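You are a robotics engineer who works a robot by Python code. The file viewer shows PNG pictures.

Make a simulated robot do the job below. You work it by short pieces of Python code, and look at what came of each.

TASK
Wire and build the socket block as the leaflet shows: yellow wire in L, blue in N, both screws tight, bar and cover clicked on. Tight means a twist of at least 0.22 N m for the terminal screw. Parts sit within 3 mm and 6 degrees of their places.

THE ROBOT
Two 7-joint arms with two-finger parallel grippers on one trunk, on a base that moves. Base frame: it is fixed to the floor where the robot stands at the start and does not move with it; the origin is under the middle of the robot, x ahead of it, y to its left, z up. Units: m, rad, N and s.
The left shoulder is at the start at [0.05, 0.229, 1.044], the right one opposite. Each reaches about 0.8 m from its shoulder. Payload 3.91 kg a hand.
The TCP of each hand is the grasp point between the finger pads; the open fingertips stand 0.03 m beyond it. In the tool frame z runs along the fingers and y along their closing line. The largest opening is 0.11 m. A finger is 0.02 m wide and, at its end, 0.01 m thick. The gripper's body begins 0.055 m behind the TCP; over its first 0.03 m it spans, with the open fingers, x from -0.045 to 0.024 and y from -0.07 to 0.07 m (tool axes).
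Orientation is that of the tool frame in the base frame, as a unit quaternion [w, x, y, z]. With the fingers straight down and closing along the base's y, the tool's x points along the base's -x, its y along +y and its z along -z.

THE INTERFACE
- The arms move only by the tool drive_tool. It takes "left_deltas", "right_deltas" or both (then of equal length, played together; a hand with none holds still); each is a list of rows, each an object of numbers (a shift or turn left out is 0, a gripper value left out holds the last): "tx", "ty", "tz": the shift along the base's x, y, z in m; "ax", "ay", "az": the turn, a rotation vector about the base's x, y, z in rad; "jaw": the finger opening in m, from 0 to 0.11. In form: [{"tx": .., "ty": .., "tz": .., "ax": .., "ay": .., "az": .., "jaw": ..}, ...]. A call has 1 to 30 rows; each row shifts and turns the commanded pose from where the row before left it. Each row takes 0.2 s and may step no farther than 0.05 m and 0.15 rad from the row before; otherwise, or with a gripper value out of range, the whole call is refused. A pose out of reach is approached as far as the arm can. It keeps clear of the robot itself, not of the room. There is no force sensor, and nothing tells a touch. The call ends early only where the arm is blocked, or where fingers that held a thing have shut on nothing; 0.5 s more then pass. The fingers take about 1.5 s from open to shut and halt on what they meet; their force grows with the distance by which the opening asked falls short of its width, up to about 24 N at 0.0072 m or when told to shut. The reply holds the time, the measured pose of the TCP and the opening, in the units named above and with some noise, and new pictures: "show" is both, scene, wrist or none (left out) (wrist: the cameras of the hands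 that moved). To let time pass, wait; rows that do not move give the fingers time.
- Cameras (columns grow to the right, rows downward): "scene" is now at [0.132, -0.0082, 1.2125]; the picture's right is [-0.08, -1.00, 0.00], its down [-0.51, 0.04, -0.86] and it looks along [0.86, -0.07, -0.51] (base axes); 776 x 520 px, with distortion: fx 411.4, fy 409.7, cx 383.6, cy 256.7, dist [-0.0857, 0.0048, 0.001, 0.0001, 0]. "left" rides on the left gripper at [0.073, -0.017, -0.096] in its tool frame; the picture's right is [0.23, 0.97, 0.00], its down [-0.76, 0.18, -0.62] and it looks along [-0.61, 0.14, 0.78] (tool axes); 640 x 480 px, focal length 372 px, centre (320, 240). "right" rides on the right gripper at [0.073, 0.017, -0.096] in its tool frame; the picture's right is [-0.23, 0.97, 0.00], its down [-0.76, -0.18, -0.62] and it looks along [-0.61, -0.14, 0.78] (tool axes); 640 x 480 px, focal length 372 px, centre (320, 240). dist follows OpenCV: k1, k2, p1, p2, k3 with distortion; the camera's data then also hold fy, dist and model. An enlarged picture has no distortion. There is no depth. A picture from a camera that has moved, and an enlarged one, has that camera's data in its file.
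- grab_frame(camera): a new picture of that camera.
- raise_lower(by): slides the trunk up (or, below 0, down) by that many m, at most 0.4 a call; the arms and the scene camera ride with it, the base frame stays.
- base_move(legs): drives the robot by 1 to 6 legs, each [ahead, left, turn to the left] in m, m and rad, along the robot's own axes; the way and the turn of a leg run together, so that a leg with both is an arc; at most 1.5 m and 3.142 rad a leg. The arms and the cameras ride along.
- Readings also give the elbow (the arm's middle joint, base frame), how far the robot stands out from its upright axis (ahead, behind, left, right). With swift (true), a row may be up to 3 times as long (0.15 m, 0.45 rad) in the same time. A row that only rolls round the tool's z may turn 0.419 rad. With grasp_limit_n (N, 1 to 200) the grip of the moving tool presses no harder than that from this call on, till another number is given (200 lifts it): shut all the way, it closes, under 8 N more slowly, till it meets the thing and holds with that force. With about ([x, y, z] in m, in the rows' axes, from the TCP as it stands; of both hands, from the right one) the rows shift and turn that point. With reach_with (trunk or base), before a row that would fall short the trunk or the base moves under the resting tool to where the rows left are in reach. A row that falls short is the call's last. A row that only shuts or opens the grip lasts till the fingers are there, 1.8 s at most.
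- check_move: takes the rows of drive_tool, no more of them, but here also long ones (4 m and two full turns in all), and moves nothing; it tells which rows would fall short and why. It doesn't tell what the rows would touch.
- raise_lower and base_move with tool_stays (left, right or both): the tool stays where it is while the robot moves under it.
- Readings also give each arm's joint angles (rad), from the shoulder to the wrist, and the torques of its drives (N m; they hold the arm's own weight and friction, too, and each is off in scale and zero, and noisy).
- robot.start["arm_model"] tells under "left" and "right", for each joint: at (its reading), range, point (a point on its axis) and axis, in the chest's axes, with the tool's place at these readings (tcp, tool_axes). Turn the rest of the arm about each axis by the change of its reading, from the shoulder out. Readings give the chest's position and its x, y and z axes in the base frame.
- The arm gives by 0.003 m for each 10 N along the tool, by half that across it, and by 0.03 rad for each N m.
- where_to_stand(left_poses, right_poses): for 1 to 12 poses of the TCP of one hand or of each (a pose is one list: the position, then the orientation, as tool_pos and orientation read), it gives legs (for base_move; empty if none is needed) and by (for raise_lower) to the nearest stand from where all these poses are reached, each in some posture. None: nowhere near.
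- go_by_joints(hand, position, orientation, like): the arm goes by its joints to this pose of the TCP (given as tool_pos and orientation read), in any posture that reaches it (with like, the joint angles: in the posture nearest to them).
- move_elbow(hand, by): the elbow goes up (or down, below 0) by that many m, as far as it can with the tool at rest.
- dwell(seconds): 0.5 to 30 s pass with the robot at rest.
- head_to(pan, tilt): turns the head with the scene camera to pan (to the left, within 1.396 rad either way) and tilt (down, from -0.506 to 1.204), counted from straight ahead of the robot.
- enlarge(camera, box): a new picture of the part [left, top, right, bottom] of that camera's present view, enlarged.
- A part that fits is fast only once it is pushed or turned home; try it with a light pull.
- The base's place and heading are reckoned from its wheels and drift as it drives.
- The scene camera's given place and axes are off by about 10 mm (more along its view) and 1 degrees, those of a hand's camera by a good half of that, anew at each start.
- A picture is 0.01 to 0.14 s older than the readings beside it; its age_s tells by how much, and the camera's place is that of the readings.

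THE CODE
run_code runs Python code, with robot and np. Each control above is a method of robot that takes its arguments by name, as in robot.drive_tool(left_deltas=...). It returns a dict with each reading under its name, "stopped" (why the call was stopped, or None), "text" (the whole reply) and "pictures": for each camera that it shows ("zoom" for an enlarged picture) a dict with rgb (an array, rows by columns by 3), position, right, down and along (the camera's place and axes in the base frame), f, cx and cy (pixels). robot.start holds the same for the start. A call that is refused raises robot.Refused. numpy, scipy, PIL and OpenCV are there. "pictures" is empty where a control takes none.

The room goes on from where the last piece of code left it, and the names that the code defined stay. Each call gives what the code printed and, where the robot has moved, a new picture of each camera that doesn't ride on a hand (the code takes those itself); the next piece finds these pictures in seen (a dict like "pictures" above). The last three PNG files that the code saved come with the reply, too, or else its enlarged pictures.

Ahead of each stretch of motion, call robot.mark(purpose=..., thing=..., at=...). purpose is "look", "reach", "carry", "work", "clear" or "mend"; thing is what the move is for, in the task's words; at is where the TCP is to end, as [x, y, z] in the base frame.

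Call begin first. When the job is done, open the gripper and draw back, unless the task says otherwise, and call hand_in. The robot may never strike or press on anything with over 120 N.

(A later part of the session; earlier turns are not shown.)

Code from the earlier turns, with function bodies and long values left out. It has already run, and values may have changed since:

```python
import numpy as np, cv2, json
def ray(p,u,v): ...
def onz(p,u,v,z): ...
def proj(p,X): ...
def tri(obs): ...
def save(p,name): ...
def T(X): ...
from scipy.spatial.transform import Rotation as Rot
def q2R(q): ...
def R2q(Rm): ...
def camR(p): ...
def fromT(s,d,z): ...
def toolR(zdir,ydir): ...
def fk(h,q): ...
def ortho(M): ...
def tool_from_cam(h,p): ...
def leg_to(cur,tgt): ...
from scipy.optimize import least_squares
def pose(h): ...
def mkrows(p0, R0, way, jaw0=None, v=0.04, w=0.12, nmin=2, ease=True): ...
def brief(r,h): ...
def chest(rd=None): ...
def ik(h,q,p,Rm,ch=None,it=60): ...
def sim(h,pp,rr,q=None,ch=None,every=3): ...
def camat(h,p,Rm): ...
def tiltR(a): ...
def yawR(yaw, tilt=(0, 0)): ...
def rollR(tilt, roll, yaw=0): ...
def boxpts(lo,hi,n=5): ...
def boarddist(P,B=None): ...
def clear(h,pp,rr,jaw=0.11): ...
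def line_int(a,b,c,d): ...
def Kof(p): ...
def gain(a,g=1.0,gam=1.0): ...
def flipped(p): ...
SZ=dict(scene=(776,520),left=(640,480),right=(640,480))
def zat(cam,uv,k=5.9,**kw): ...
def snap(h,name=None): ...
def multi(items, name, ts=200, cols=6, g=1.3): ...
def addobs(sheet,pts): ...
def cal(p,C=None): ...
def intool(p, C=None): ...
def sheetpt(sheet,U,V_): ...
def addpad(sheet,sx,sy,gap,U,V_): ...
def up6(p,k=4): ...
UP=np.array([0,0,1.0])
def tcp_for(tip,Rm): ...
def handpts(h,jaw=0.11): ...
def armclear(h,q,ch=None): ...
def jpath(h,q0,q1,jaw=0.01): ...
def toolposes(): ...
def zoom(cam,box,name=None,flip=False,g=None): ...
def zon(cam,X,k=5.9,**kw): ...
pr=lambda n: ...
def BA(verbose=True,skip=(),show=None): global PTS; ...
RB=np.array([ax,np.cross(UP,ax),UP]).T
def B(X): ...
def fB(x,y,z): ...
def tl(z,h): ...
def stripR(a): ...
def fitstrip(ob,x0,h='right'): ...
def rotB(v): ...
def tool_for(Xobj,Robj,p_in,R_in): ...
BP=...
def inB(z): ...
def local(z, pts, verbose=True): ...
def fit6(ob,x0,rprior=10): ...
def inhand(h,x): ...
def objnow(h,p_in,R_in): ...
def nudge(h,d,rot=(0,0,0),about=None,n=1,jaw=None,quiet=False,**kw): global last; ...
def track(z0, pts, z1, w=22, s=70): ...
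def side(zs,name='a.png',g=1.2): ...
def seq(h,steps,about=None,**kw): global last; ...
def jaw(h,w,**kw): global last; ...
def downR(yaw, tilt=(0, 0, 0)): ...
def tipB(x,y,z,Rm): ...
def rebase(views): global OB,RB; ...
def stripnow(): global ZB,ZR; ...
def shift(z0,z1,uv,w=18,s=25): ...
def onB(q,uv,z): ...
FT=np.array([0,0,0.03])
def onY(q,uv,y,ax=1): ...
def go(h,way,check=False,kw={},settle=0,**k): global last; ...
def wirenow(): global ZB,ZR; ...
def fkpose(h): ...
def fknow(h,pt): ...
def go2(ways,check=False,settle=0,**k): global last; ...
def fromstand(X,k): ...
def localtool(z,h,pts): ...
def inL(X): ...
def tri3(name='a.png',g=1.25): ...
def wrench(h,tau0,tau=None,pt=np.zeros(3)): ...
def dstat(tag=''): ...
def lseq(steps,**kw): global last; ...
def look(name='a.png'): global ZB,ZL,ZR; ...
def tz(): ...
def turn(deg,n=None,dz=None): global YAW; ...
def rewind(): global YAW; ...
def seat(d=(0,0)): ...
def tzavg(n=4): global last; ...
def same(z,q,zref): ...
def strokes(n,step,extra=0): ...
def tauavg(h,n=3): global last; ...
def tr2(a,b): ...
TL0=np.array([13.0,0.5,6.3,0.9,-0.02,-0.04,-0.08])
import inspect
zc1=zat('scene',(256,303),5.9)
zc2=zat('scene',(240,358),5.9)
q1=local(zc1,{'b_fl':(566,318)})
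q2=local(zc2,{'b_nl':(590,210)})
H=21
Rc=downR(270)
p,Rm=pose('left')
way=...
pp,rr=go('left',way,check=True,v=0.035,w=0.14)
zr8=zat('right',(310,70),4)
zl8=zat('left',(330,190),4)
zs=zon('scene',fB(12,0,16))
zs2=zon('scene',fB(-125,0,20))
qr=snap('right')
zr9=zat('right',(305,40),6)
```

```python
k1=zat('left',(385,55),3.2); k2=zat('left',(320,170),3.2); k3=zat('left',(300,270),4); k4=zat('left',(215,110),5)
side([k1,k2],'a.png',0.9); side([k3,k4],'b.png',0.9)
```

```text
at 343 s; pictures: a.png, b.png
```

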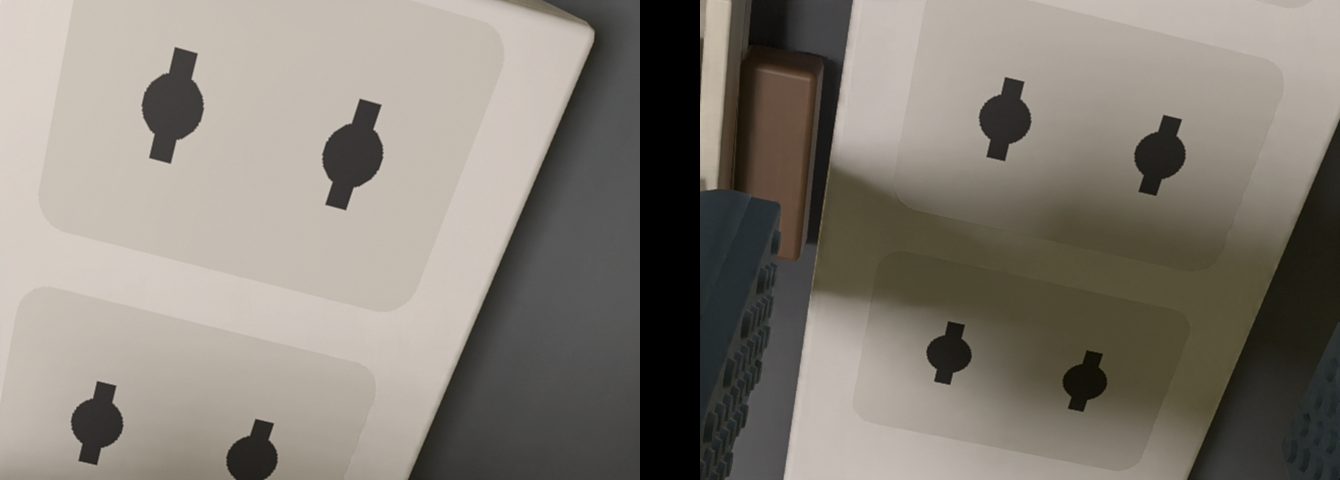

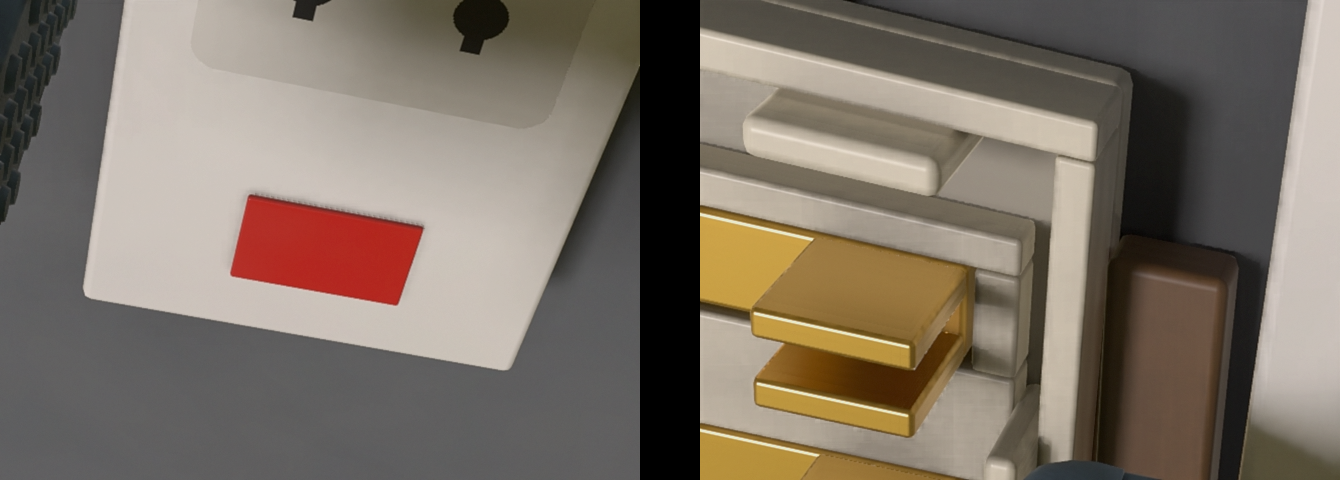

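```python
def blob(z,uv,r=70):
    g=cv2.cvtColor(z['rgb'],cv2.COLOR_RGB2GRAY).astype(np.float32);u,v=int(round(uv[0])),int(round(uv[1]))
    bg=cv2.morphologyEx(cv2.GaussianBlur(g,(0,0),1),cv2.MORPH_CLOSE,cv2.getStructuringElement(cv2.MORPH_ELLIPSE,(r+15,r+15)))
    m=(g<0.62*bg).astype(np.uint8);n,lab,st,ce=cv2.connectedComponentsWithStats(m)
    l=lab[v,u]
    if l==0:
        d=np.linalg.norm(ce[1:]-uv,axis=1)+1e3*(st[1:,4]<100);l=1+int(np.argmin(d))
    return ce[l]
HS={'n+':(zs2,(270,477)),'n-':(zs2,(184,467)),'m+':(zs2,(323,337)),'m-':(zs2,(241,328)),'f-':(zs2,(293,201))}
HL={'n+':(k1,(172,106)),'n-':(k1,(352,155)),'m+':(k2,(305,119)),'m-':(k2,(460,156)),'f+':(k2,(248,353)),'f-':(k2,(384,381))}
qs=local(zs2,{'b_fl':(537,180),'b_nl':(467,391)})
q4=local(k4,{'b_nl':(397,122)}); dsh=q4['position']-inB(k4)['position']
def Lq(z):
    q=inB(z);q['position']=q['position']+dsh;return q
for k in HL:
    a=blob(*HL[k])
    if k in HS: b=blob(*HS[k],r=30);X,e=tri([(Lq(HL[k][0]),*a),(qs,*b)]);print(k,np.round(a,1),np.round(b,1),np.round(X,2),e, np.round(onB(Lq(HL[k][0]),a,20),2))
    else: print(k,np.round(onB(Lq(HL[k][0]),a,20),2))
print('tfr',tri([(Lq(k3),83,297),(qs,522,29)]),onB(Lq(k3),(83,297),19.7),'tfl',onB(Lq(k3),(510,371),19.7),'tnl',onB(Lq(k1),(598,31),19.7))
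print('bnl bottom',onB(q4,(433,70),0))
print('tip',B(pose('left')[0]+pose('left')[1]@FT)+dsh, np.degrees(RB.T@Rot.from_matrix(pose('left')[1]@Rc.T).as_rotvec()))
```

```text
scene shift [ 0.13 -0.03  0.62] res [ 0.5 -3.4 -0.4  3. ]
left shift [ 0.35 -0.19 -0.01] res [-0. -0.]
n+ [172.6 105.2] [269.3 477.3] [-134.6   -56.25   20.53] [array([ 1.9, -1.8]), array([ 1. , -0.8])] [-134.49  -55.96   20.  ]
n- [352.6 154.3] [184.  467.3] [-153.65  -56.15   20.39] [array([ 2.2, -1.3]), array([ 1.1, -0.6])] [-153.55  -55.92   20.  ]
m+ [304.7 118.6] [322.7 337.1] [-134.38  -22.44   21.07] [array([ 0.6, -1.2]), array([ 0.3, -0.7])] [-134.42  -21.82   20.  ]
m- [459.6 154.9] [240.7 328.1] [-153.28  -22.5    21.3 ] [array([ 0.9, -1.3]), array([ 0.5, -0.7])] [-153.5   -21.77   20.  ]
f+ [-134.36   12.3    20.  ]
f- [384.7 380.9] [292.8 200.3] [-153.08   11.17   21.65] [array([-0. , -0.4]), array([-0. , -0.2])] [-153.44   12.35   20.  ]
tfr (array([-114.847,   68.059,   19.291]), [array([-0.7, -2.1]), array([-0.5, -1. ])]) [-115.005   67.98    19.7  ] tfl [-172.678   68.149   19.7  ] tnl [-172.78   -71.552   19.7  ]
bnl bottom [-100.828  -28.759    0.   ]
tip [-144.551   -2.949   34.297] [ 0.144 -0.273  0.418]
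at 343 s; pictures: none, as the robot has not moved
```

```python
TL0=tauavg('left') if 'h' in inspect.signature(tauavg).parameters else TL0
seq('left',[((-0.3,0.6,-9),(-0.1,0.2,-0.3),1),((0,0.3,-10),(0,0,0),1),((0,0,-5.5),(0,0,0),1)],about=FT)
print('tip',B(pose('left')[0]+pose('left')[1]@FT)+dsh,fknow('left',FT),wrench('left',TL0,pt=FT))
ql=snap('left'); zs3=zon('scene',fB(-125,0,20)); side([zs3,ql],'a.png',1.1)
```

```text
t 345.4 gap 0.0645 tau [11.2, 0.83, 5.38, 1.09, 0.0, 0.03, -0.1]  []
tip [-144.507   -0.784   10.206] [-145.89    -1.087    9.697] [ 0.14  0.24 -0.85 -0.01]
at 345 s; pictures: scene, a.png
```

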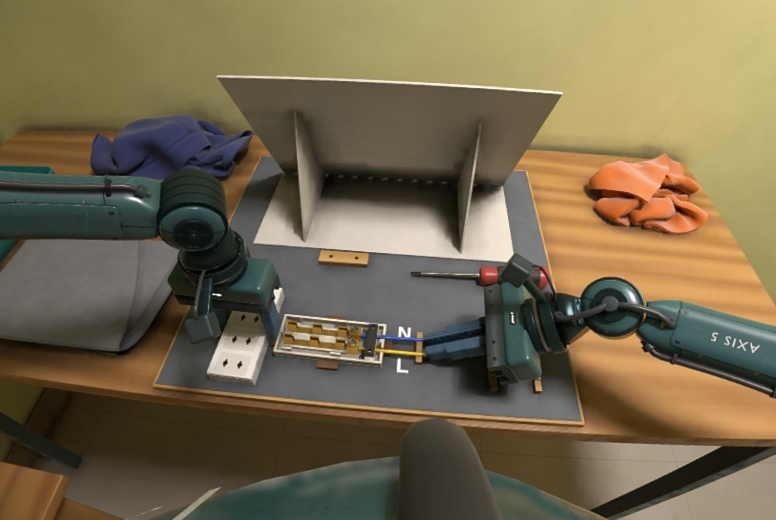

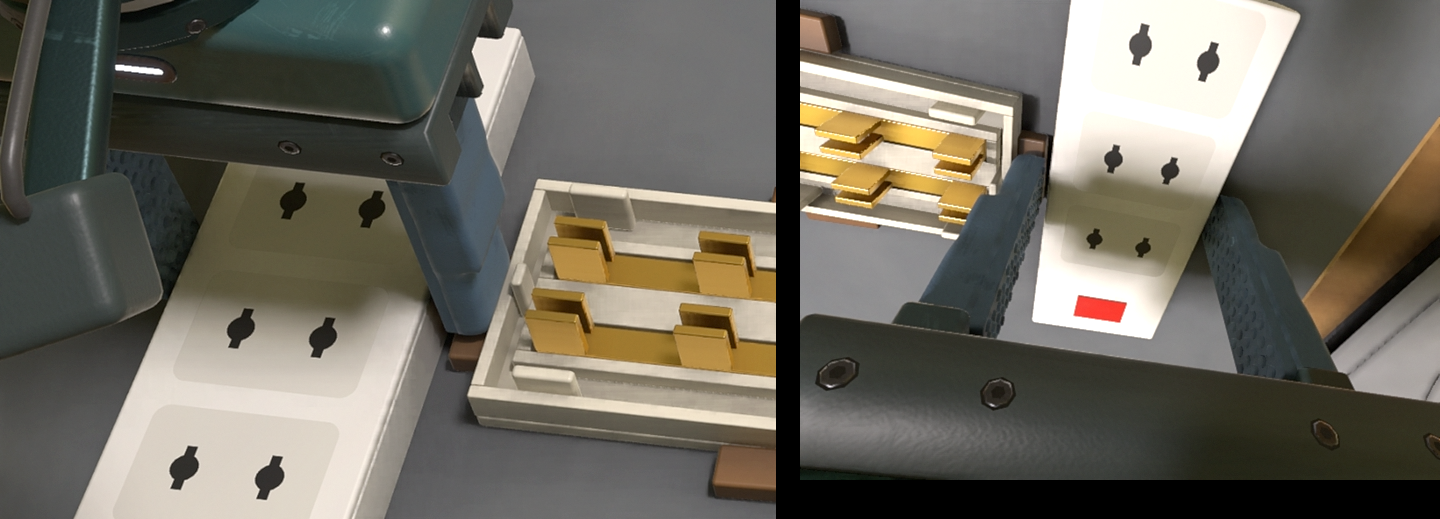

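```python
g=jaw('left',0.0)
CM={'n+':(-54,-9.5,20),'n-':(-54,9.5,20),'m+':(-20,-9.5,20),'m-':(-20,9.5,20),'f+':(14,-9.5,20),'f-':(14,9.5,20),'c++':(70,-29,19.7),'c+-':(70,29,19.7),'c--':(-70,29,19.7)}
CM={k:np.array(v,float) for k,v in CM.items()}
R0c=np.diag([-1.,1,-1])   # cover axes in the tool frame (nominal)
def tq(z):
    q=intool(z);q['position']=R0c.T@q['position']*1e3
    for k in('right','down','along'): q[k]=R0c.T@q[k]
    return q
def cover_in_hand(x0):
    a=zat('left',(410,60),3.0); b=zat('left',(335,205),3.0); ob=[]
    for k in ('n+','n-','m+','m-','f+','f-'):
        z=a if k[0]=='n' else b;q=tq(z);uv=blob(z,proj(q,x0[:3]+Rot.from_rotvec(np.radians(x0[3:])).apply(CM[k])),r=80);ob.append((CM[k],q,uv))
    return fit6(ob,x0),a,b,ob
xc,ka,kb,ob=cover_in_hand(np.array([-1,0,-40.,0,0,0]))
kc=zat('left',(300,305),4)
side([ka,kb],'a.png',0.9); save(gain(kc['rgb'],0.9,0.85),'b.png')
for k,z in (('c++',kc),('c+-',kc),('c--',ka)): print(k,proj(tq(z),xc[:3]+Rot.from_rotvec(np.radians(xc[3:])).apply(CM[k])))
```

```text
t 346.4 gap 0.0573 
pos [ -0.66  -0.14 -38.85] rot [-0.17  0.13 -0.09] sd [0.3  0.3  0.28 0.79 0.47 0.13] res [-0.1  0.1  0.1  0.1 -0.  -0.1  0.1 -0.1 -0.   0.1 -0.   0. ]
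c++ [ 51.912 310.202]
c+- [532.642 381.008]
c-- [613.23   45.892]
at 346 s; pictures: scene, a.png, b.png
```

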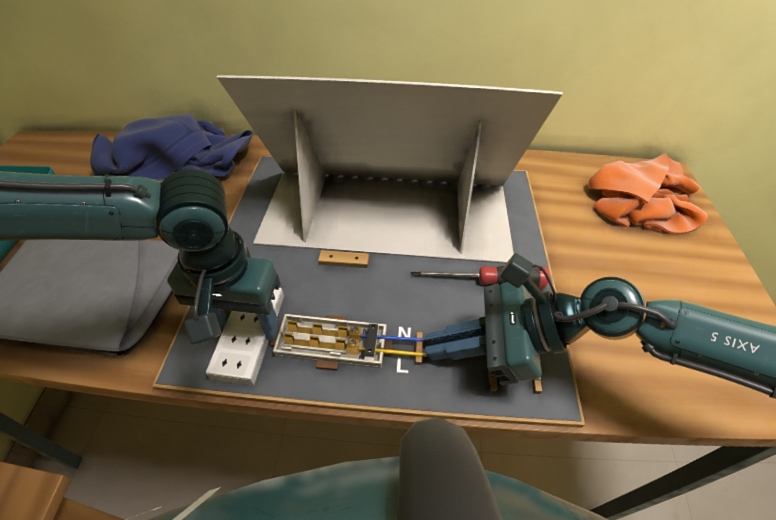

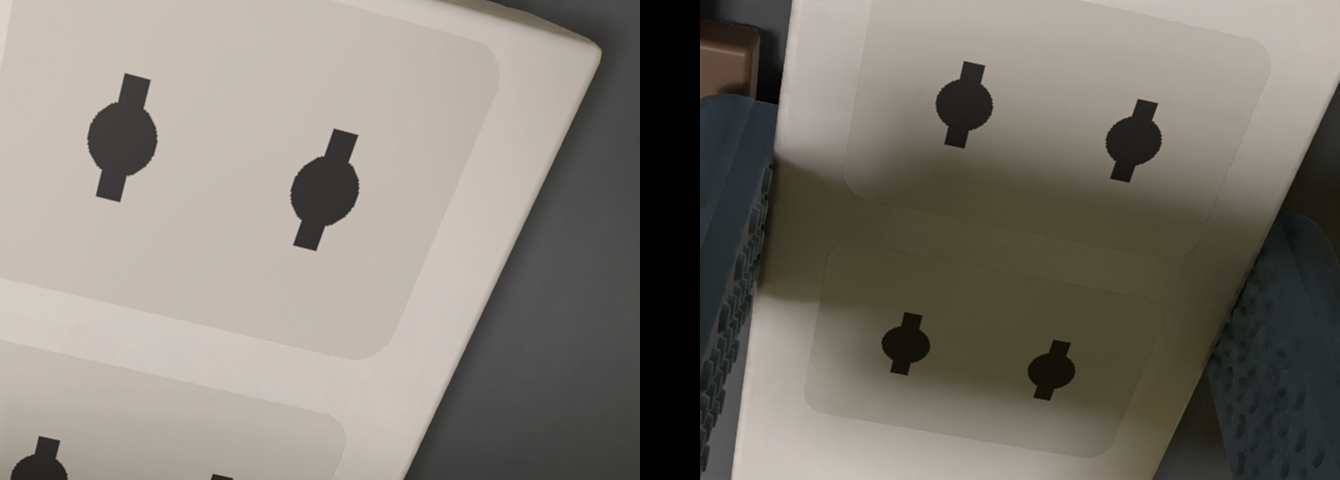

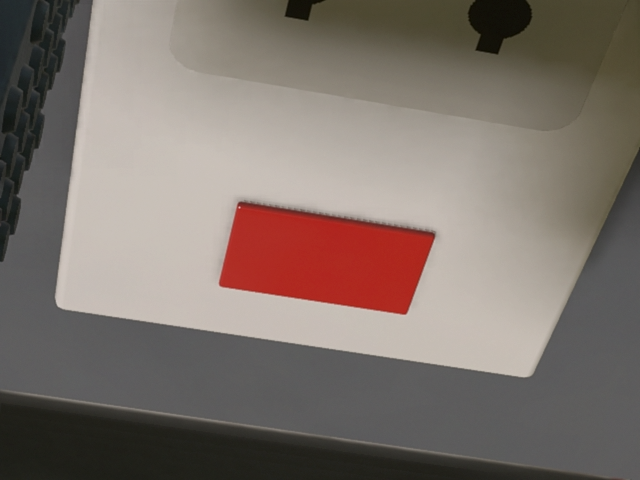

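```python
cp_in=R0c@xc[:3]/1e3
Rp=downR(180)
def cov(x,y,z,Rm): return fB(x,y,z)-Rm@cp_in
p,Rm=pose('left')
way=[(p+UP*0.03,Rm),(cov(-130,-2,48,downR(260)),downR(260)),(cov(-42,0,48,downR(186)),downR(186)),(cov(-30.7,0,28,Rp),Rp)]
pp,rr=go('left',way,check=True,v=0.025,w=0.13); clear('left',pp,rr,0.058)
print(np.round([B(pp[i]+rr[i].apply(cp_in)) for i in range(len(pp))],1))
robot.mark(purpose='carry',thing='cover',at=[float(v) for v in cov(-30.7,0,14,Rp)])
go('left',way,v=0.025,w=0.13,settle=1)
print('cover',B(pose('left')[0]+pose('left')[1]@cp_in),fknow('left',cp_in),np.degrees(RB.T@Rot.from_matrix(pose('left')[1]@Rp.T).as_rotvec()))
ql=snap('left'); qr=snap('right'); side([ql,qr],'a.png',1.1)
s1=zon('scene',fB(-75,-10,20)); s2=zon('scene',fB(20,-10,20)); side([s1,s2],'b.png',1.1)
r1=zat('right',(310,70),3.5); save(gain(r1['rgb'],1.2,0.85),'c.png')
xc,ka,kb,ob=cover_in_hand(xc)
```

```text
15 every row is in reach
board clearance 0.154 at 8 max d 0.147
[[-144.7   -1.2    1.5]
 [-144.7   -1.2   15.3]
 [-143.8   -1.3   35.5]
 [-131.4   -2.    47.8]
 [-121.8   -2.1   48. ]
 [-113.1   -2.1   48. ]
 [-104.9   -2.    48. ]
 [ -97.    -1.8   48. ]
 [ -89.3   -1.5   48. ]
 [ -81.6   -1.2   48. ]
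 [ -73.8   -0.9   48. ]
 [ -65.5   -0.6   48. ]
 [ -56.8   -0.3   48. ]
 [ -47.4   -0.1   48. ]
 [ -36.8    0.    41.2]
 [ -30.7    0.    28. ]]
t 350.0  gap 0.0573 q [ 1.58  0.58 -1.9   1.97  1.45 -1.27 -0.18] tau [12.39, -0.5, 6.38, 0.82, 0.08, -0.16, -0.08] err [-0.5 -0.6 -0.9] []
cover [-31.239  -0.596  27.148] [-32.616   1.063  27.073] [ 0.032  0.09  -0.108]
pos [ -0.66  -0.14 -38.84] rot [-0.17  0.14 -0.1 ] sd [0.3  0.3  0.28 0.79 0.47 0.13] res [-0.1  0.1  0.1  0.   0.  -0.1 -0.  -0.1  0.   0.1 -0.   0. ]
at 350 s; pictures: scene, a.png, b.png, c.png
```

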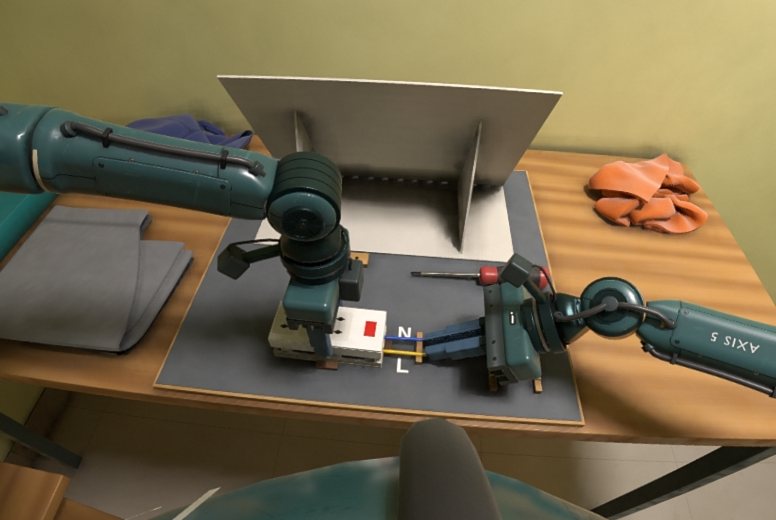

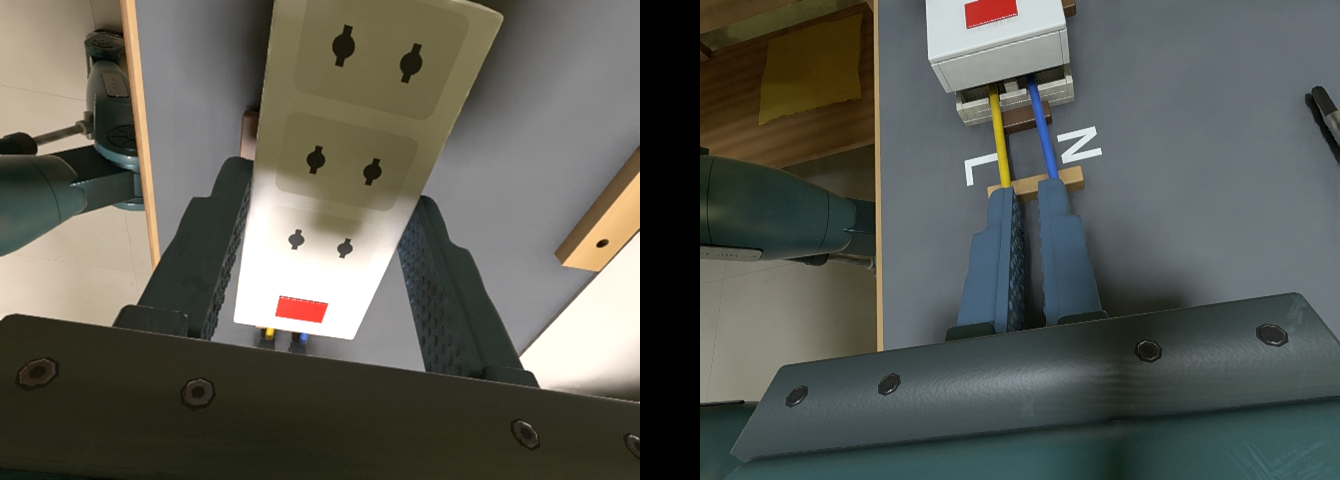

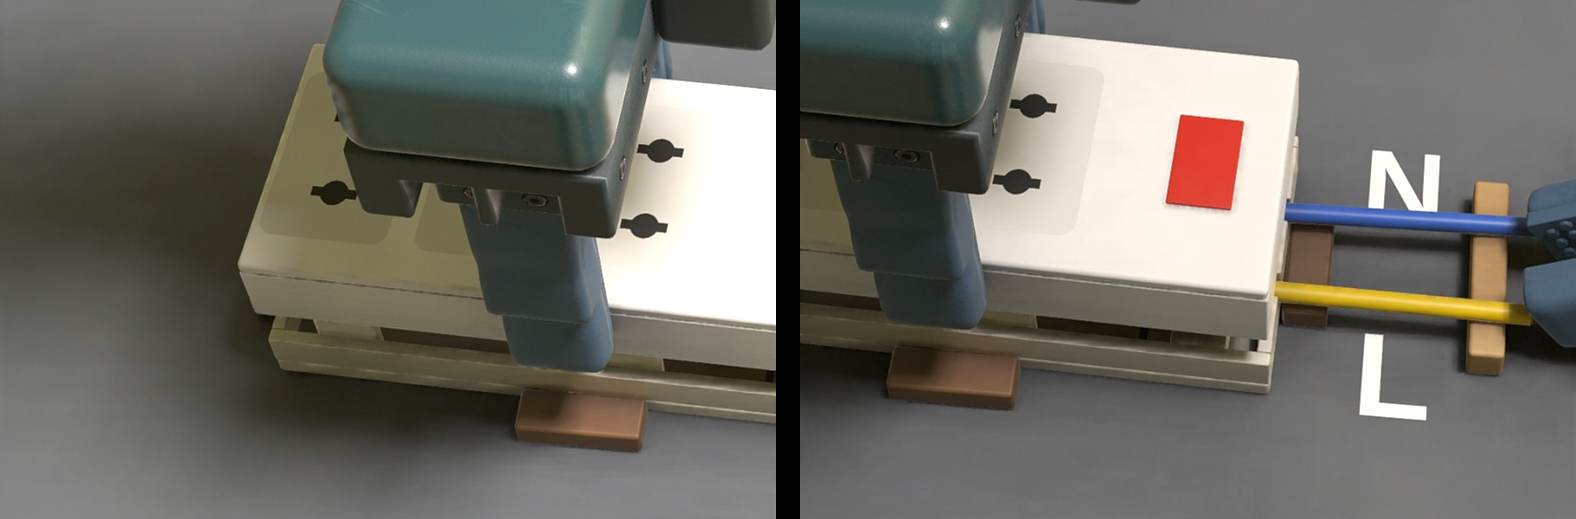

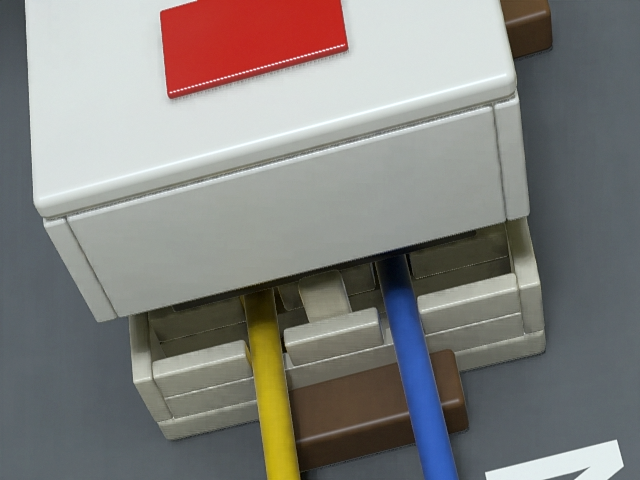

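```python
BP.update({'b_nl0':np.array([-100.8,-29,0.]),'b_nr0':np.array([39.4,-29,0.]),'b_fr0':np.array([39.4,29,0.])})
def crops(L,name='a.png',r=20,k=6,n=6):
    ims=[]
    for z,uv in L:
        c=cv2.getRectSubPix(z['rgb'],(2*r+1,2*r+1),tuple(map(float,uv))).astype(np.float32);c=(c-c.min())/(c.max()-c.min()+1)*255
        c=cv2.resize(c.astype(np.uint8),None,fx=k,fy=k,interpolation=cv2.INTER_CUBIC);m=(2*r+1)*k//2
        cv2.circle(c,(m,m),2,(255,0,0),-1);cv2.putText(c,'%d,%d'%tuple(np.round(uv)),(3,14),0,0.5,(0,255,255),1);ims.append(np.pad(c,((2,2),(2,2),(0,0))))
    while len(ims)%n: ims.append(ims[0]*0)
    save(np.vstack([np.hstack(ims[i:i+n]) for i in range(0,len(ims),n)]),name)
crops([(s1,(269,332)),(s1,(281,369)),(s1,(256,313)),(s2,(472,352)),(s2,(469,393)),(s2,(499,139)),(s2,(472,339)),(s2,(499,60)),(r1,(133,385)),(r1,(167,440)),(r1,(541,283)),(r1,(546,352)),(r1,(97,323)),(r1,(529,215))])
```

```text
at 350 s; pictures: a.png
```

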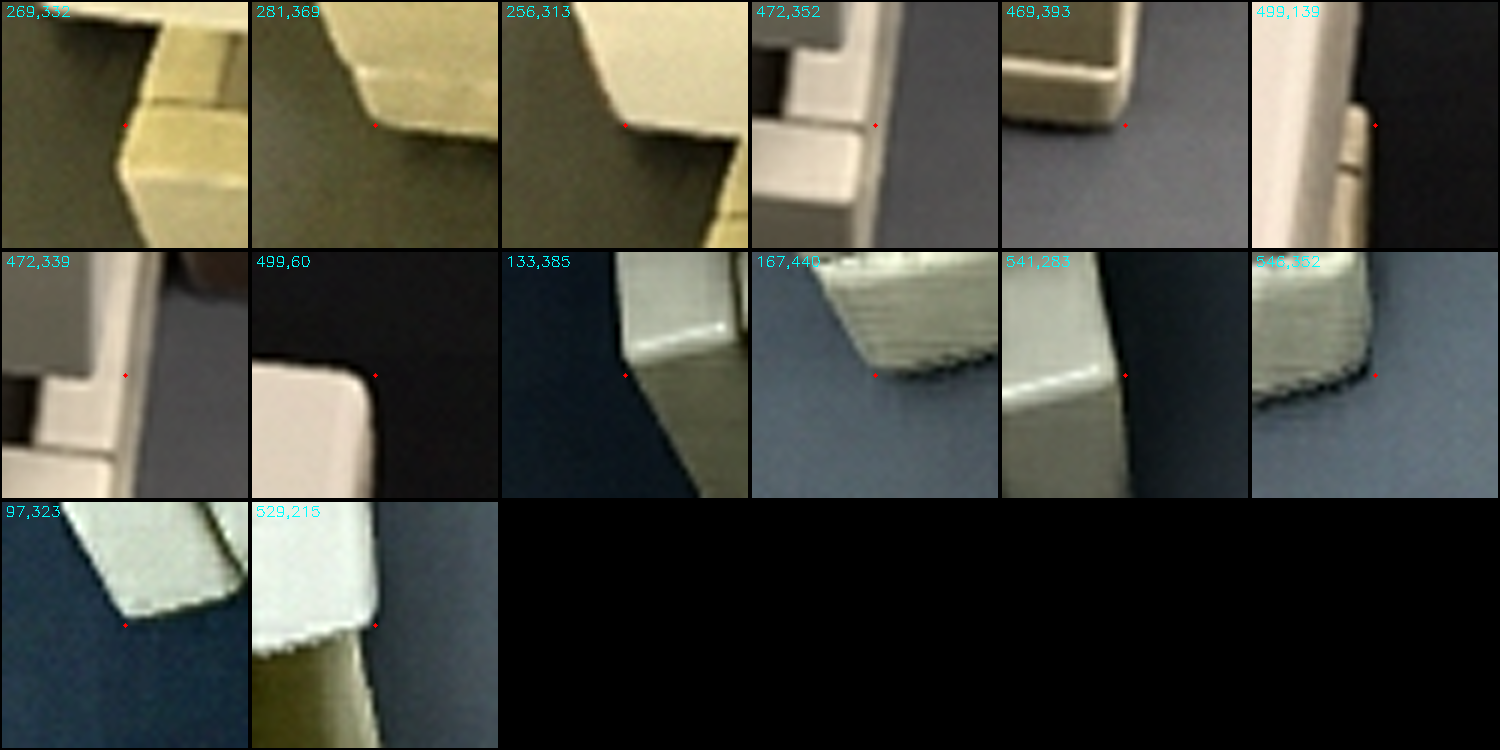

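```python
CM.update({'nl0':np.array([-70,-29,0.]),'nr0':np.array([70,-29,0.]),'fr0':np.array([70,29,0.])})
BQ={k:np.array([-30.7+70*sx,29*sy,z]) for k,sx,sy,z in [('nl',-1,-1,14),('nl0',-1,-1,0),('nr',1,-1,14),('nr0',1,-1,0),('fr',1,1,14),('fr0',1,1,0)]}
def cfit(bo,co,x0,tilt0=(-0.1,0.2)):
    def cam(z,x):
        q=inB(z);i=6 if z['cam']=='scene' else 12;Rr=Rot.from_rotvec(np.radians(x[i+3:i+6]));c=np.array([0,0,14.])
        q['position']=Rr.apply(q['position']-c)+c+x[i:i+3]
        for k in('right','down','along'): q[k]=Rr.apply(q[k])
        return q
    zs_=[]
    for _,z,_ in bo+co:
        if not any(z is y for y in zs_): zs_.append(z)
    idx=lambda z:[i for i,y in enumerate(zs_) if y is z][0]
    def res(x):
        qq=[cam(z,x) for z in zs_];Rr=Rot.from_rotvec(np.radians(x[3:6]));o=x[18:].reshape(-1,2)
        r=[proj(qq[idx(z)],BQ[k])+o[idx(z)]-uv for k,z,uv in bo]+[proj(qq[idx(z)],x[:3]+Rr.apply(CM[k]))+o[idx(z)]-uv for k,z,uv in co]
        return np.r_[np.concatenate(r)/0.8,(x[3:5]-tilt0)/0.4,x[6:9]/2,x[9:12]/0.5,x[12:15]/2,x[15:18]/0.5,x[18:]/3]
    s=least_squares(res,np.r_[x0,np.zeros(12+2*len(zs_))]);n=2*(len(bo)+len(co))
    print('cover',np.round(s.x[:6],2),'sd',np.round(np.sqrt(np.diag(np.linalg.inv(s.jac.T@s.jac)))[:6],2),'\ncams',np.round(s.x[6:],1),'\nres',np.round(s.fun[:n]*0.8,1));return s.x[:6]
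bo=[('nl',s1,(267.5,339.5)),('nl0',s1,(280.5,369.5)),('nr',s2,(469,365)),('nr0',s2,(469,393.5)),('fr',s2,(498,135.5)),('nr',r1,(133,383.5)),('nr0',r1,(166,441)),('fr',r1,(540,283)),('fr0',r1,(545.5,351.5))]
co=[('nl0',s1,(255.5,313.3)),('nr0',s2,(467,339.3)),('nr0',r1,(96.8,322.3)),('fr0',r1,(529.5,214.5))]+[(k,z,blob(z,uv,30)) for k,z,uv in [('f+',s1,(643,226)),('f-',s1,(660,150)),('f+',s2,(217,181)),('f-',s2,(233,105))]]
xb=cfit(bo,co,[-31,0,27,0,0,0])
TL0=tauavg('left'); offc=xb[:3]-fknow('left',cp_in);print(offc)
```

```text
cover [-30.84  -0.27  26.36  -0.23  -0.05  -0.09] sd [0.17 0.19 0.33 0.22 0.22 0.14] 
cams [-0.3  0.5 -0.3  0.2  0.3  0.   0.9  0.6  0.3  0.  -0.5 -0.1  0.1 -0.1 -0.2  0.2 -0.6 -1. ] 
res [ 0.2 -0.  -0.3  0.2 -0.3 -0.6 -0.1  0.6  0.4 -0.6  0.1 -0.6  0.1  0.7 -0.6  0.2  0.4  0.  -0.4 -1.   0.4 -1.1 -0.1 -0.   0.2 -0.1  0.2  0.2  0.3
  0.6 -0.3  0.6 -0.1  1. ]
[ 2.257 -0.845 -0.752]
at 352 s; pictures: scene
```

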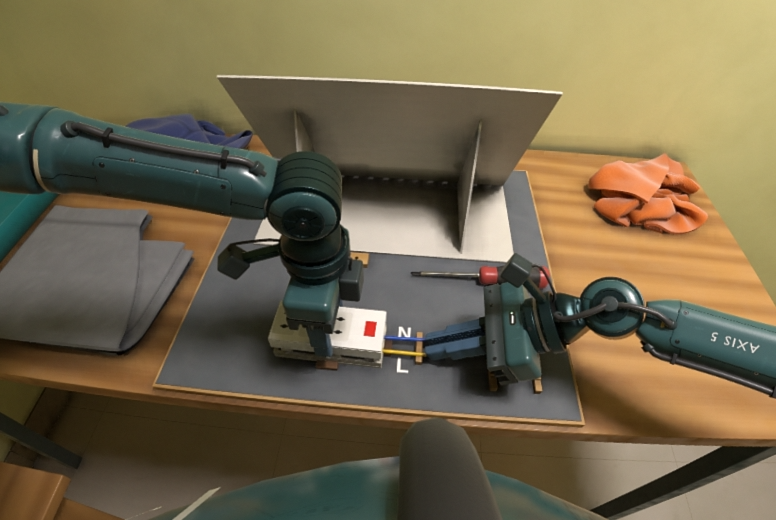

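```python
def track(bo,co,old,new,dz):
    m={id(a):b for a,b in zip(old,new)};B_,C_=[],[]
    for k,z,uv in bo:
        d,sc=shift(z,m[id(z)],uv,w=7,s=12)
        if sc>0.85: B_.append((k,m[id(z)],np.array(uv)+d))
    for k,z,uv in co:
        q=inB(z);X=xb[:3]+CM[k];d0=proj(q,X+[0,0,dz])-proj(q,X);z1=dict(m[id(z)]);z1['rgb']=cv2.warpAffine(z1['rgb'],np.array([[1,0,-d0[0]],[0,1,-d0[1]]]),z1['rgb'].shape[1::-1])
        u_=np.array(uv)+([0,0] if k[-1]!='0' else [0,-5]);d,sc=shift(z,z1,u_,w=14 if k[-1]!='0' else 8,s=12)
        if sc>0.8: C_.append((k,m[id(z)],np.array(uv)+d0+d))
    print([k for k,_,_ in B_],[k for k,_,_ in C_]);return B_,C_
U1=proj(cal(snap('scene')),fB(-75,-10,20));
def boxof(z,cam):
    W_,H_=SZ[cam];return None
seq('left',[((0.1,0.2,-5),(0.1,0,0.05),2),((0,0,-3),(0,0,0),2)],about=cp_in)
print(fknow('left',cp_in)+offc,wrench('left',TL0,pt=cp_in))
s3=zon('scene',fB(-75,-10,20)); s4=zon('scene',fB(20,-10,20)); side([s3,s4],'b.png',1.1)
r2=zat('right',(310,70),3.5); save(gain(r2['rgb'],1.2,0.85),'c.png')
print([(round(z['cx'],1),round(z['cy'],1)) for z in (s1,s3,s2,s4)])
b2,c2=track(bo,co,(s1,s2,r1),(s3,s4,r2),-8); x2=cfit(b2,c2,[-31,0,19,0,0,0])
xc2,ka,kb,ob=cover_in_hand(xc)
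```

```text
t 352.6 gap 0.0573 tau [11.52, -0.17, 5.37, 0.97, 0.16, -0.14, -0.15]  []
[-29.405  -1.111  18.928] [ 0.04 -0.76 -1.84 -0.07]
[(907.1, -209.2), (907.1, -209.2), (482.4, -257.3), (482.4, -257.3)]
['nl', 'nl0', 'nr0', 'nr', 'nr0', 'fr', 'fr0'] ['nl0', 'nr0', 'fr0', 'f+', 'f-', 'f+', 'f-']
cover [-29.7   -0.94  19.51  -0.31   0.12   0.27] sd [0.2  0.19 0.37 0.24 0.23 0.16] 
cams [ 0.1  0.6 -0.3 -0.4  0.5  0.1  0.4  0.8 -0.6  0.1 -0.9 -0.1 -0.   0.   0.3 -0.  -0.9 -1.5] 
res [-0.  -0.3 -0.3  0.4 -0.5  0.1 -0.6 -0.9 -0.3  1.3  0.4  0.1  0.8  0.1  0.2  0.1  1.  -0.3 -1.2 -0.1  0.2 -0.1 -0.2 -0.2  0.4  0.   0.1 -0.1]
pos [ -0.66  -0.13 -38.84] rot [-0.16  0.13 -0.1 ] sd [0.3  0.3  0.28 0.79 0.47 0.13] res [-0.1  0.   0.1  0.   0.  -0.1  0.  -0.1  0.   0.  -0.   0. ]
at 353 s; pictures: scene, b.png, c.png
```

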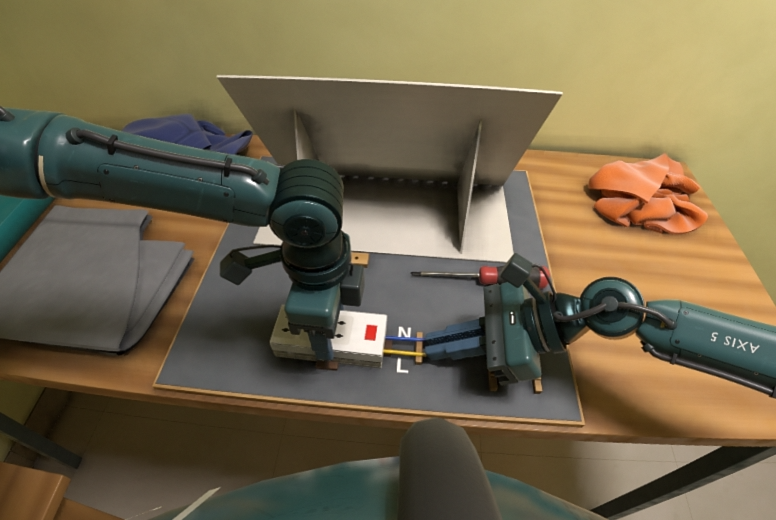

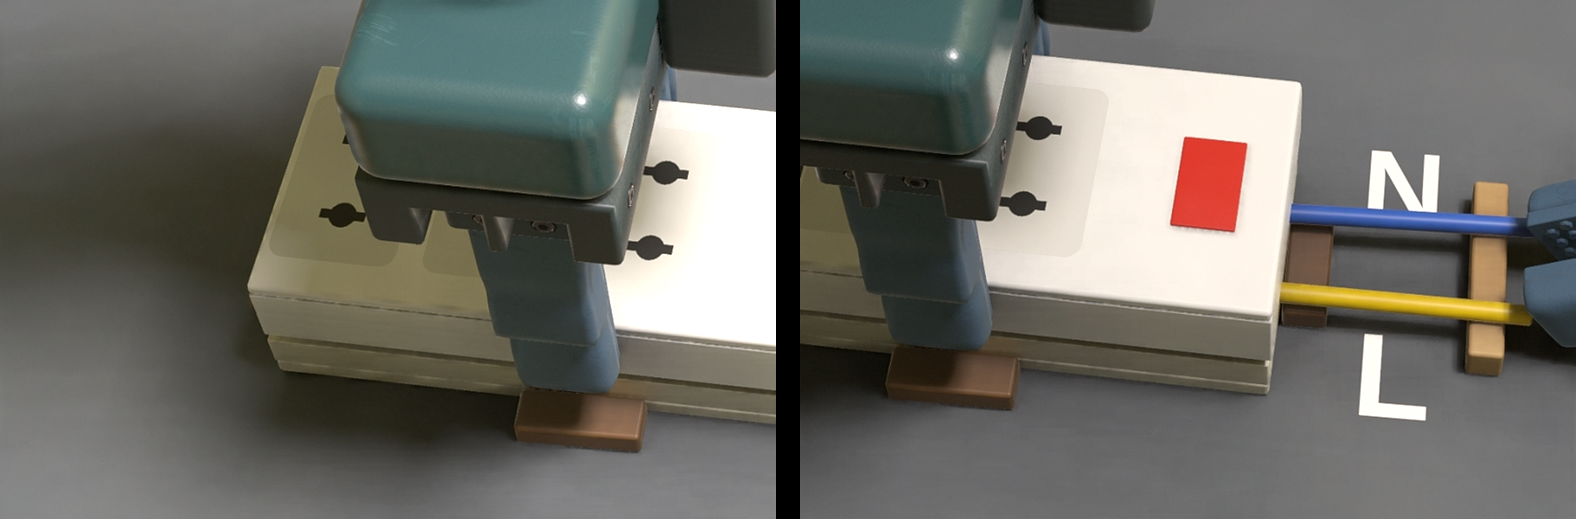

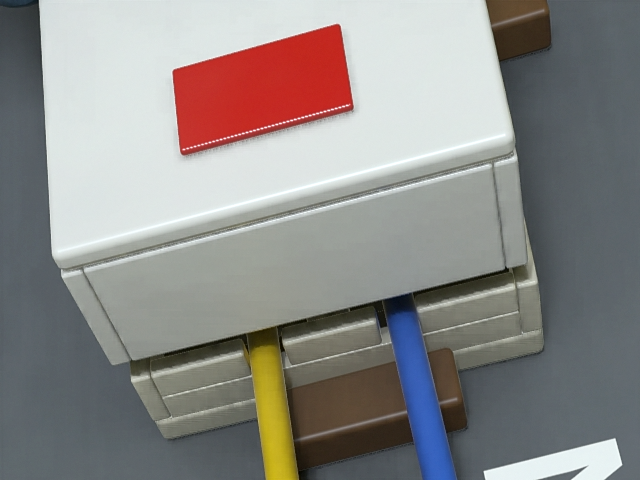

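```python
seq('left',[((-0.9,0.9,0.5),(0.1,0,-0.25),2),((0,0,-3),(0,0,0),3)],about=cp_in)
def look(dz):
    global s3,s4,r2,x2,xc2
    print(fknow('left',cp_in)+offc,wrench('left',TL0,pt=cp_in))
    s3=zon('scene',fB(-75,-10,20)); s4=zon('scene',fB(20,-10,20)); side([s3,s4],'b.png',1.2)
    r2=zat('right',(310,70),3.5); save(gain(r2['rgb'],1.3,0.85),'c.png')
    b2,c2=track(bo,co,(s1,s2,r1),(s3,s4,r2),dz); b2=[b for b in b2 if b[0][-1]=='0']; x2=cfit(b2,c2,[-31,0,26+dz,0,0,0])
    xc2=cover_in_hand(xc)[0]
look(-10)
```

```text
t 354.0 gap 0.0573 tau [13.07, 0.72, 5.87, 0.99, -0.09, -0.09, -0.1]  []
[-30.3     0.496  16.686] [-0.05  0.4   0.04 -0.03]
['nl', 'nl0', 'nr0', 'fr', 'nr', 'nr0', 'fr', 'fr0'] ['nl0', 'nr0', 'nr0', 'fr0', 'f+', 'f-', 'f+', 'f-']
cover [-31.07   0.54  15.68  -0.17   0.08  -0.14] sd [0.19 0.21 0.39 0.26 0.24 0.16] 
cams [-0.2  1.1 -1.4  0.2  0.6  0.1  1.2  0.5  0.2  0.1 -0.1 -0.   0.5 -0.4 -0.3 -0.2 -0.4 -0.3] 
res [-0.2 -0.1  0.1  0.4 -0.3  0.1  0.5 -0.1 -0.4 -1.6  0.8 -2.7  0.2 -0.1 -0.4  0.1  0.   0.9  0.6  0.7 -0.7  1.3 -0.2  1. ]
pos [ -0.65  -0.15 -38.85] rot [-0.17  0.12 -0.1 ] sd [0.3  0.3  0.28 0.79 0.47 0.13] res [-0.1  0.1  0.1  0.  -0.  -0.1  0.  -0.1  0.   0.  -0.   0. ]
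at 354 s; pictures: scene, b.png, c.png
```

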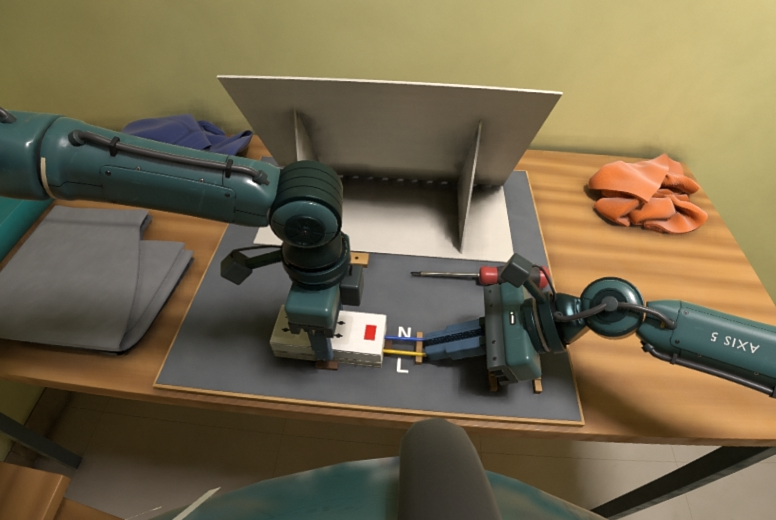

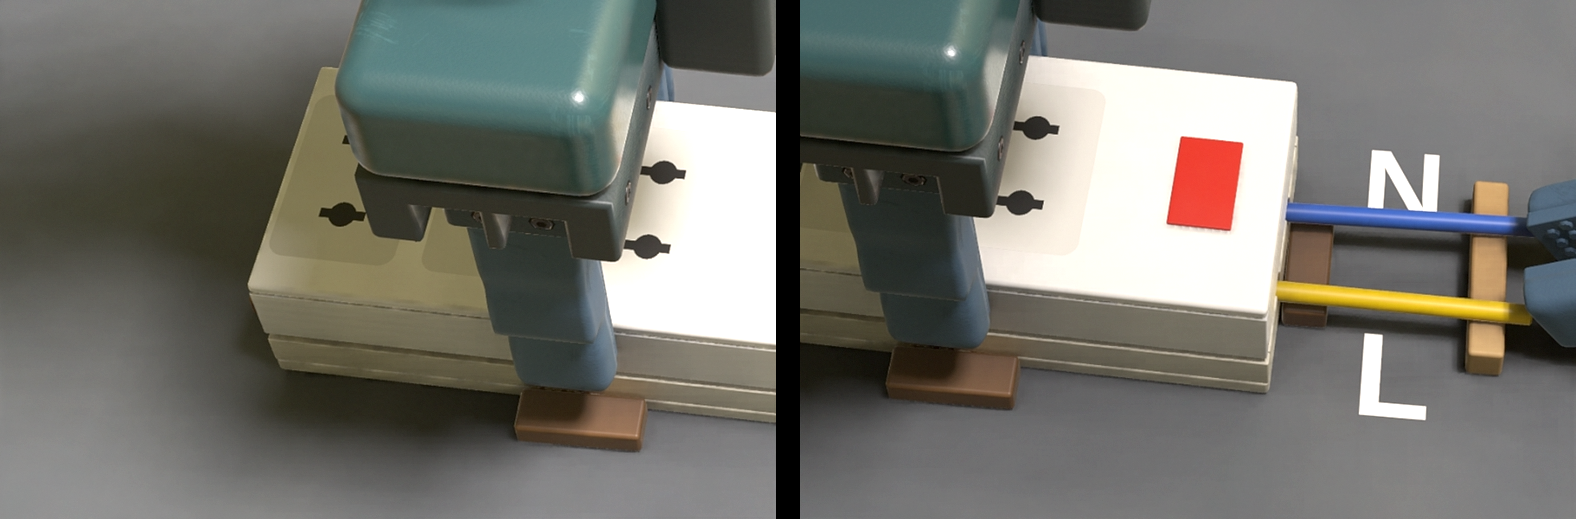

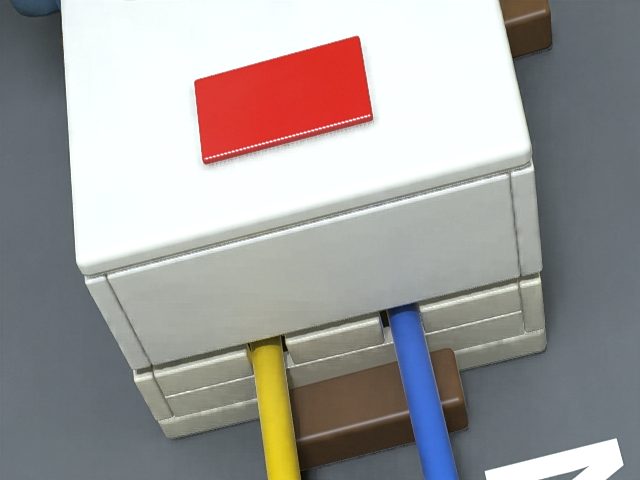

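```python
robot.mark(purpose='work',thing='cover',at=[float(v) for v in cov(-30.7,0,14,Rp)])
old=(s3,s4,r2)
seq('left',[((0.1,-0.3,-2.5),(0,0,0),2),((0,0,-8),(0,0,0),5)],about=cp_in)
look(-12)
def cmp():
    for z0,z1,uvs in ((old[0],s3,[(343,213),(283,365)]),(old[1],s4,[(220,202),(370,224),(465,388)]),(old[2],r2,[(203,160),(372,119),(167,435),(543,347),(450,355)])):
        print([(uv,shift(z0,z1,uv,w=12)[0].tolist()) for uv in uvs])
cmp()
```

```text
t 355.7 gap 0.0573 tau [5.56, -0.53, -0.05, -1.27, -0.66, 0.35, -0.25]  []
[-28.574   0.812  14.708] [  1.48   3.38 -24.41  -0.17]
['nl', 'nl0', 'nr0', 'nr', 'nr0', 'fr', 'fr0'] ['nl0', 'nr0', 'fr0', 'f+', 'f-', 'f+', 'f-']
cover [-30.69  -0.33  14.93   0.02  -0.61   0.4 ] sd [0.23 0.24 0.43 0.32 0.27 0.17] 
cams [-0.1  0.4  0.   0.3  0.3  0.1  0.6 -0.   0.1 -0.   0.1 -0.1  0.8  0.  -0.3 -0.4 -0.   0.2] 
res [ 0.7  0.1 -0.4  0.3 -0.1 -0.   0.2 -0.3 -1.  -2.   2.2 -2.1 -0.1  0.3  0.2  0.8  0.1  1.1 -0.8  0.8 -0.9  1.1]
pos [ -0.64  -0.15 -38.85] rot [-0.15  0.07 -0.1 ] sd [0.3  0.3  0.28 0.79 0.47 0.13] res [-0.1  0.   0.1  0.1 -0.  -0.1  0.  -0.1  0.   0.1 -0.   0. ]
[((343, 213), [-2.4, 4.8]), ((283, 365), [-4.4, -1.2])]
[((220, 202), [2.2, 4.2]), ((370, 224), [1.6, 4.0]), ((465, 388), [0.0, -1.4])]
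[((203, 160), [5.6, 10.8]), ((372, 119), [4.2, 11.0]), ((167, 435), [5.2, -0.2]), ((543, 347), [5.2, 0.2]), ((450, 355), [5.2, 0.0])]
at 356 s; pictures: scene, b.png, c.png
```

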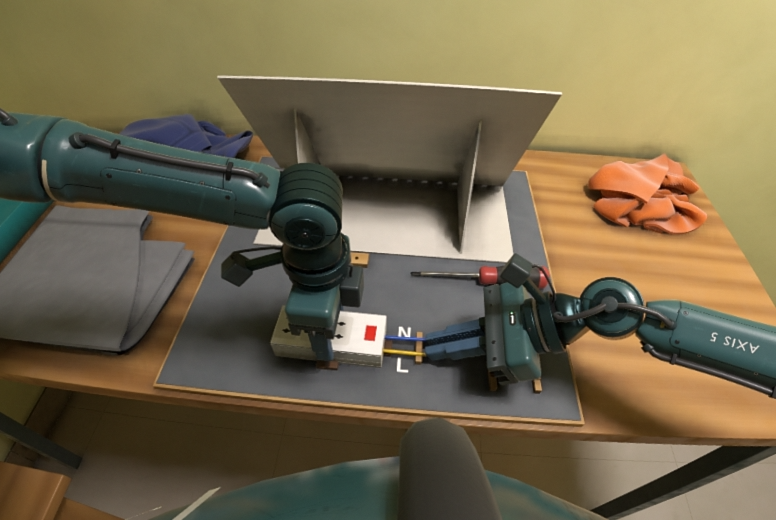

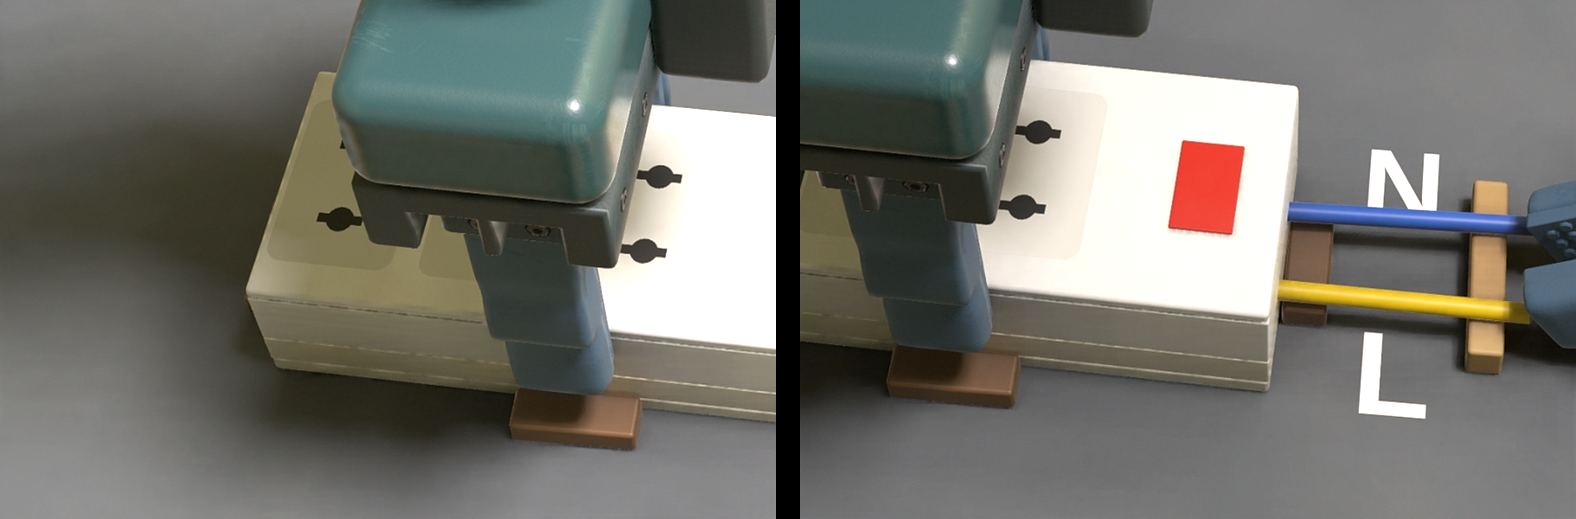

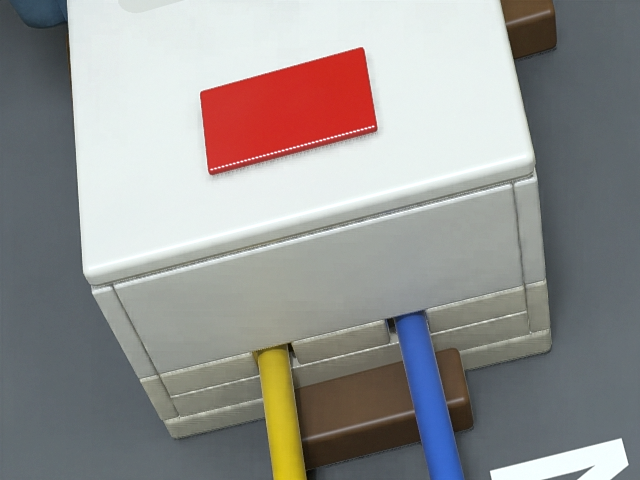

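```python
old=(s3,s4,r2)
seq('left',[((0,0,8),(0,0,0),3),((0,0,4.0),(0,0,0),3)],about=cp_in)
look(-10); cmp()
```

```text
t 357.2 gap 0.0573 tau [14.27, 1.49, 6.76, 0.91, -0.4, -0.57, -0.07]  []
[-28.537  -0.426  17.254] [-2.28  1.31  4.14 -0.01]
['nl', 'nl0', 'nr0', 'nr', 'nr0', 'fr', 'fr0'] ['nl0', 'nr0', 'nr0', 'fr0', 'f+', 'f-', 'f+', 'f-']
cover [-30.54  -0.34  15.16   0.03  -0.63   0.5 ] sd [0.19 0.21 0.39 0.25 0.24 0.16] 
cams [ 0.1  0.4 -1.4  0.5  0.6  0.1  0.9  0.8 -0.   0.1 -0.   0.2  0.7 -0.3 -0.2 -0.4 -0.3 -0.2] 
res [ 0.7  0.1 -0.7  0.1 -0.2  0.4  0.3 -0.4 -1.  -2.2  2.4 -2.2  0.2 -0.3 -0.2  0.3  0.3  1.1 -0.   1.1 -0.7  1.1 -1.   1.1]
pos [ -0.64  -0.14 -38.84] rot [-0.17  0.07 -0.1 ] sd [0.3  0.3  0.28 0.79 0.47 0.13] res [-0.1  0.   0.1  0.  -0.  -0.1  0.  -0.1  0.   0.  -0.1  0. ]
[((343, 213), [1.8, -2.8]), ((283, 365), [1.6, -1.4])]
[((220, 202), [-2.6, -3.4]), ((370, 224), [-1.8, -3.6]), ((465, 388), [-0.8, -2.2])]
[((203, 160), [-10.8, -11.2]), ((372, 119), [-9.4, -11.2]), ((167, 435), [-11.0, -7.4]), ((543, 347), [-7.4, -6.6]), ((450, 355), [-6.8, 0.4])]
at 357 s; pictures: scene, b.png, c.png
```

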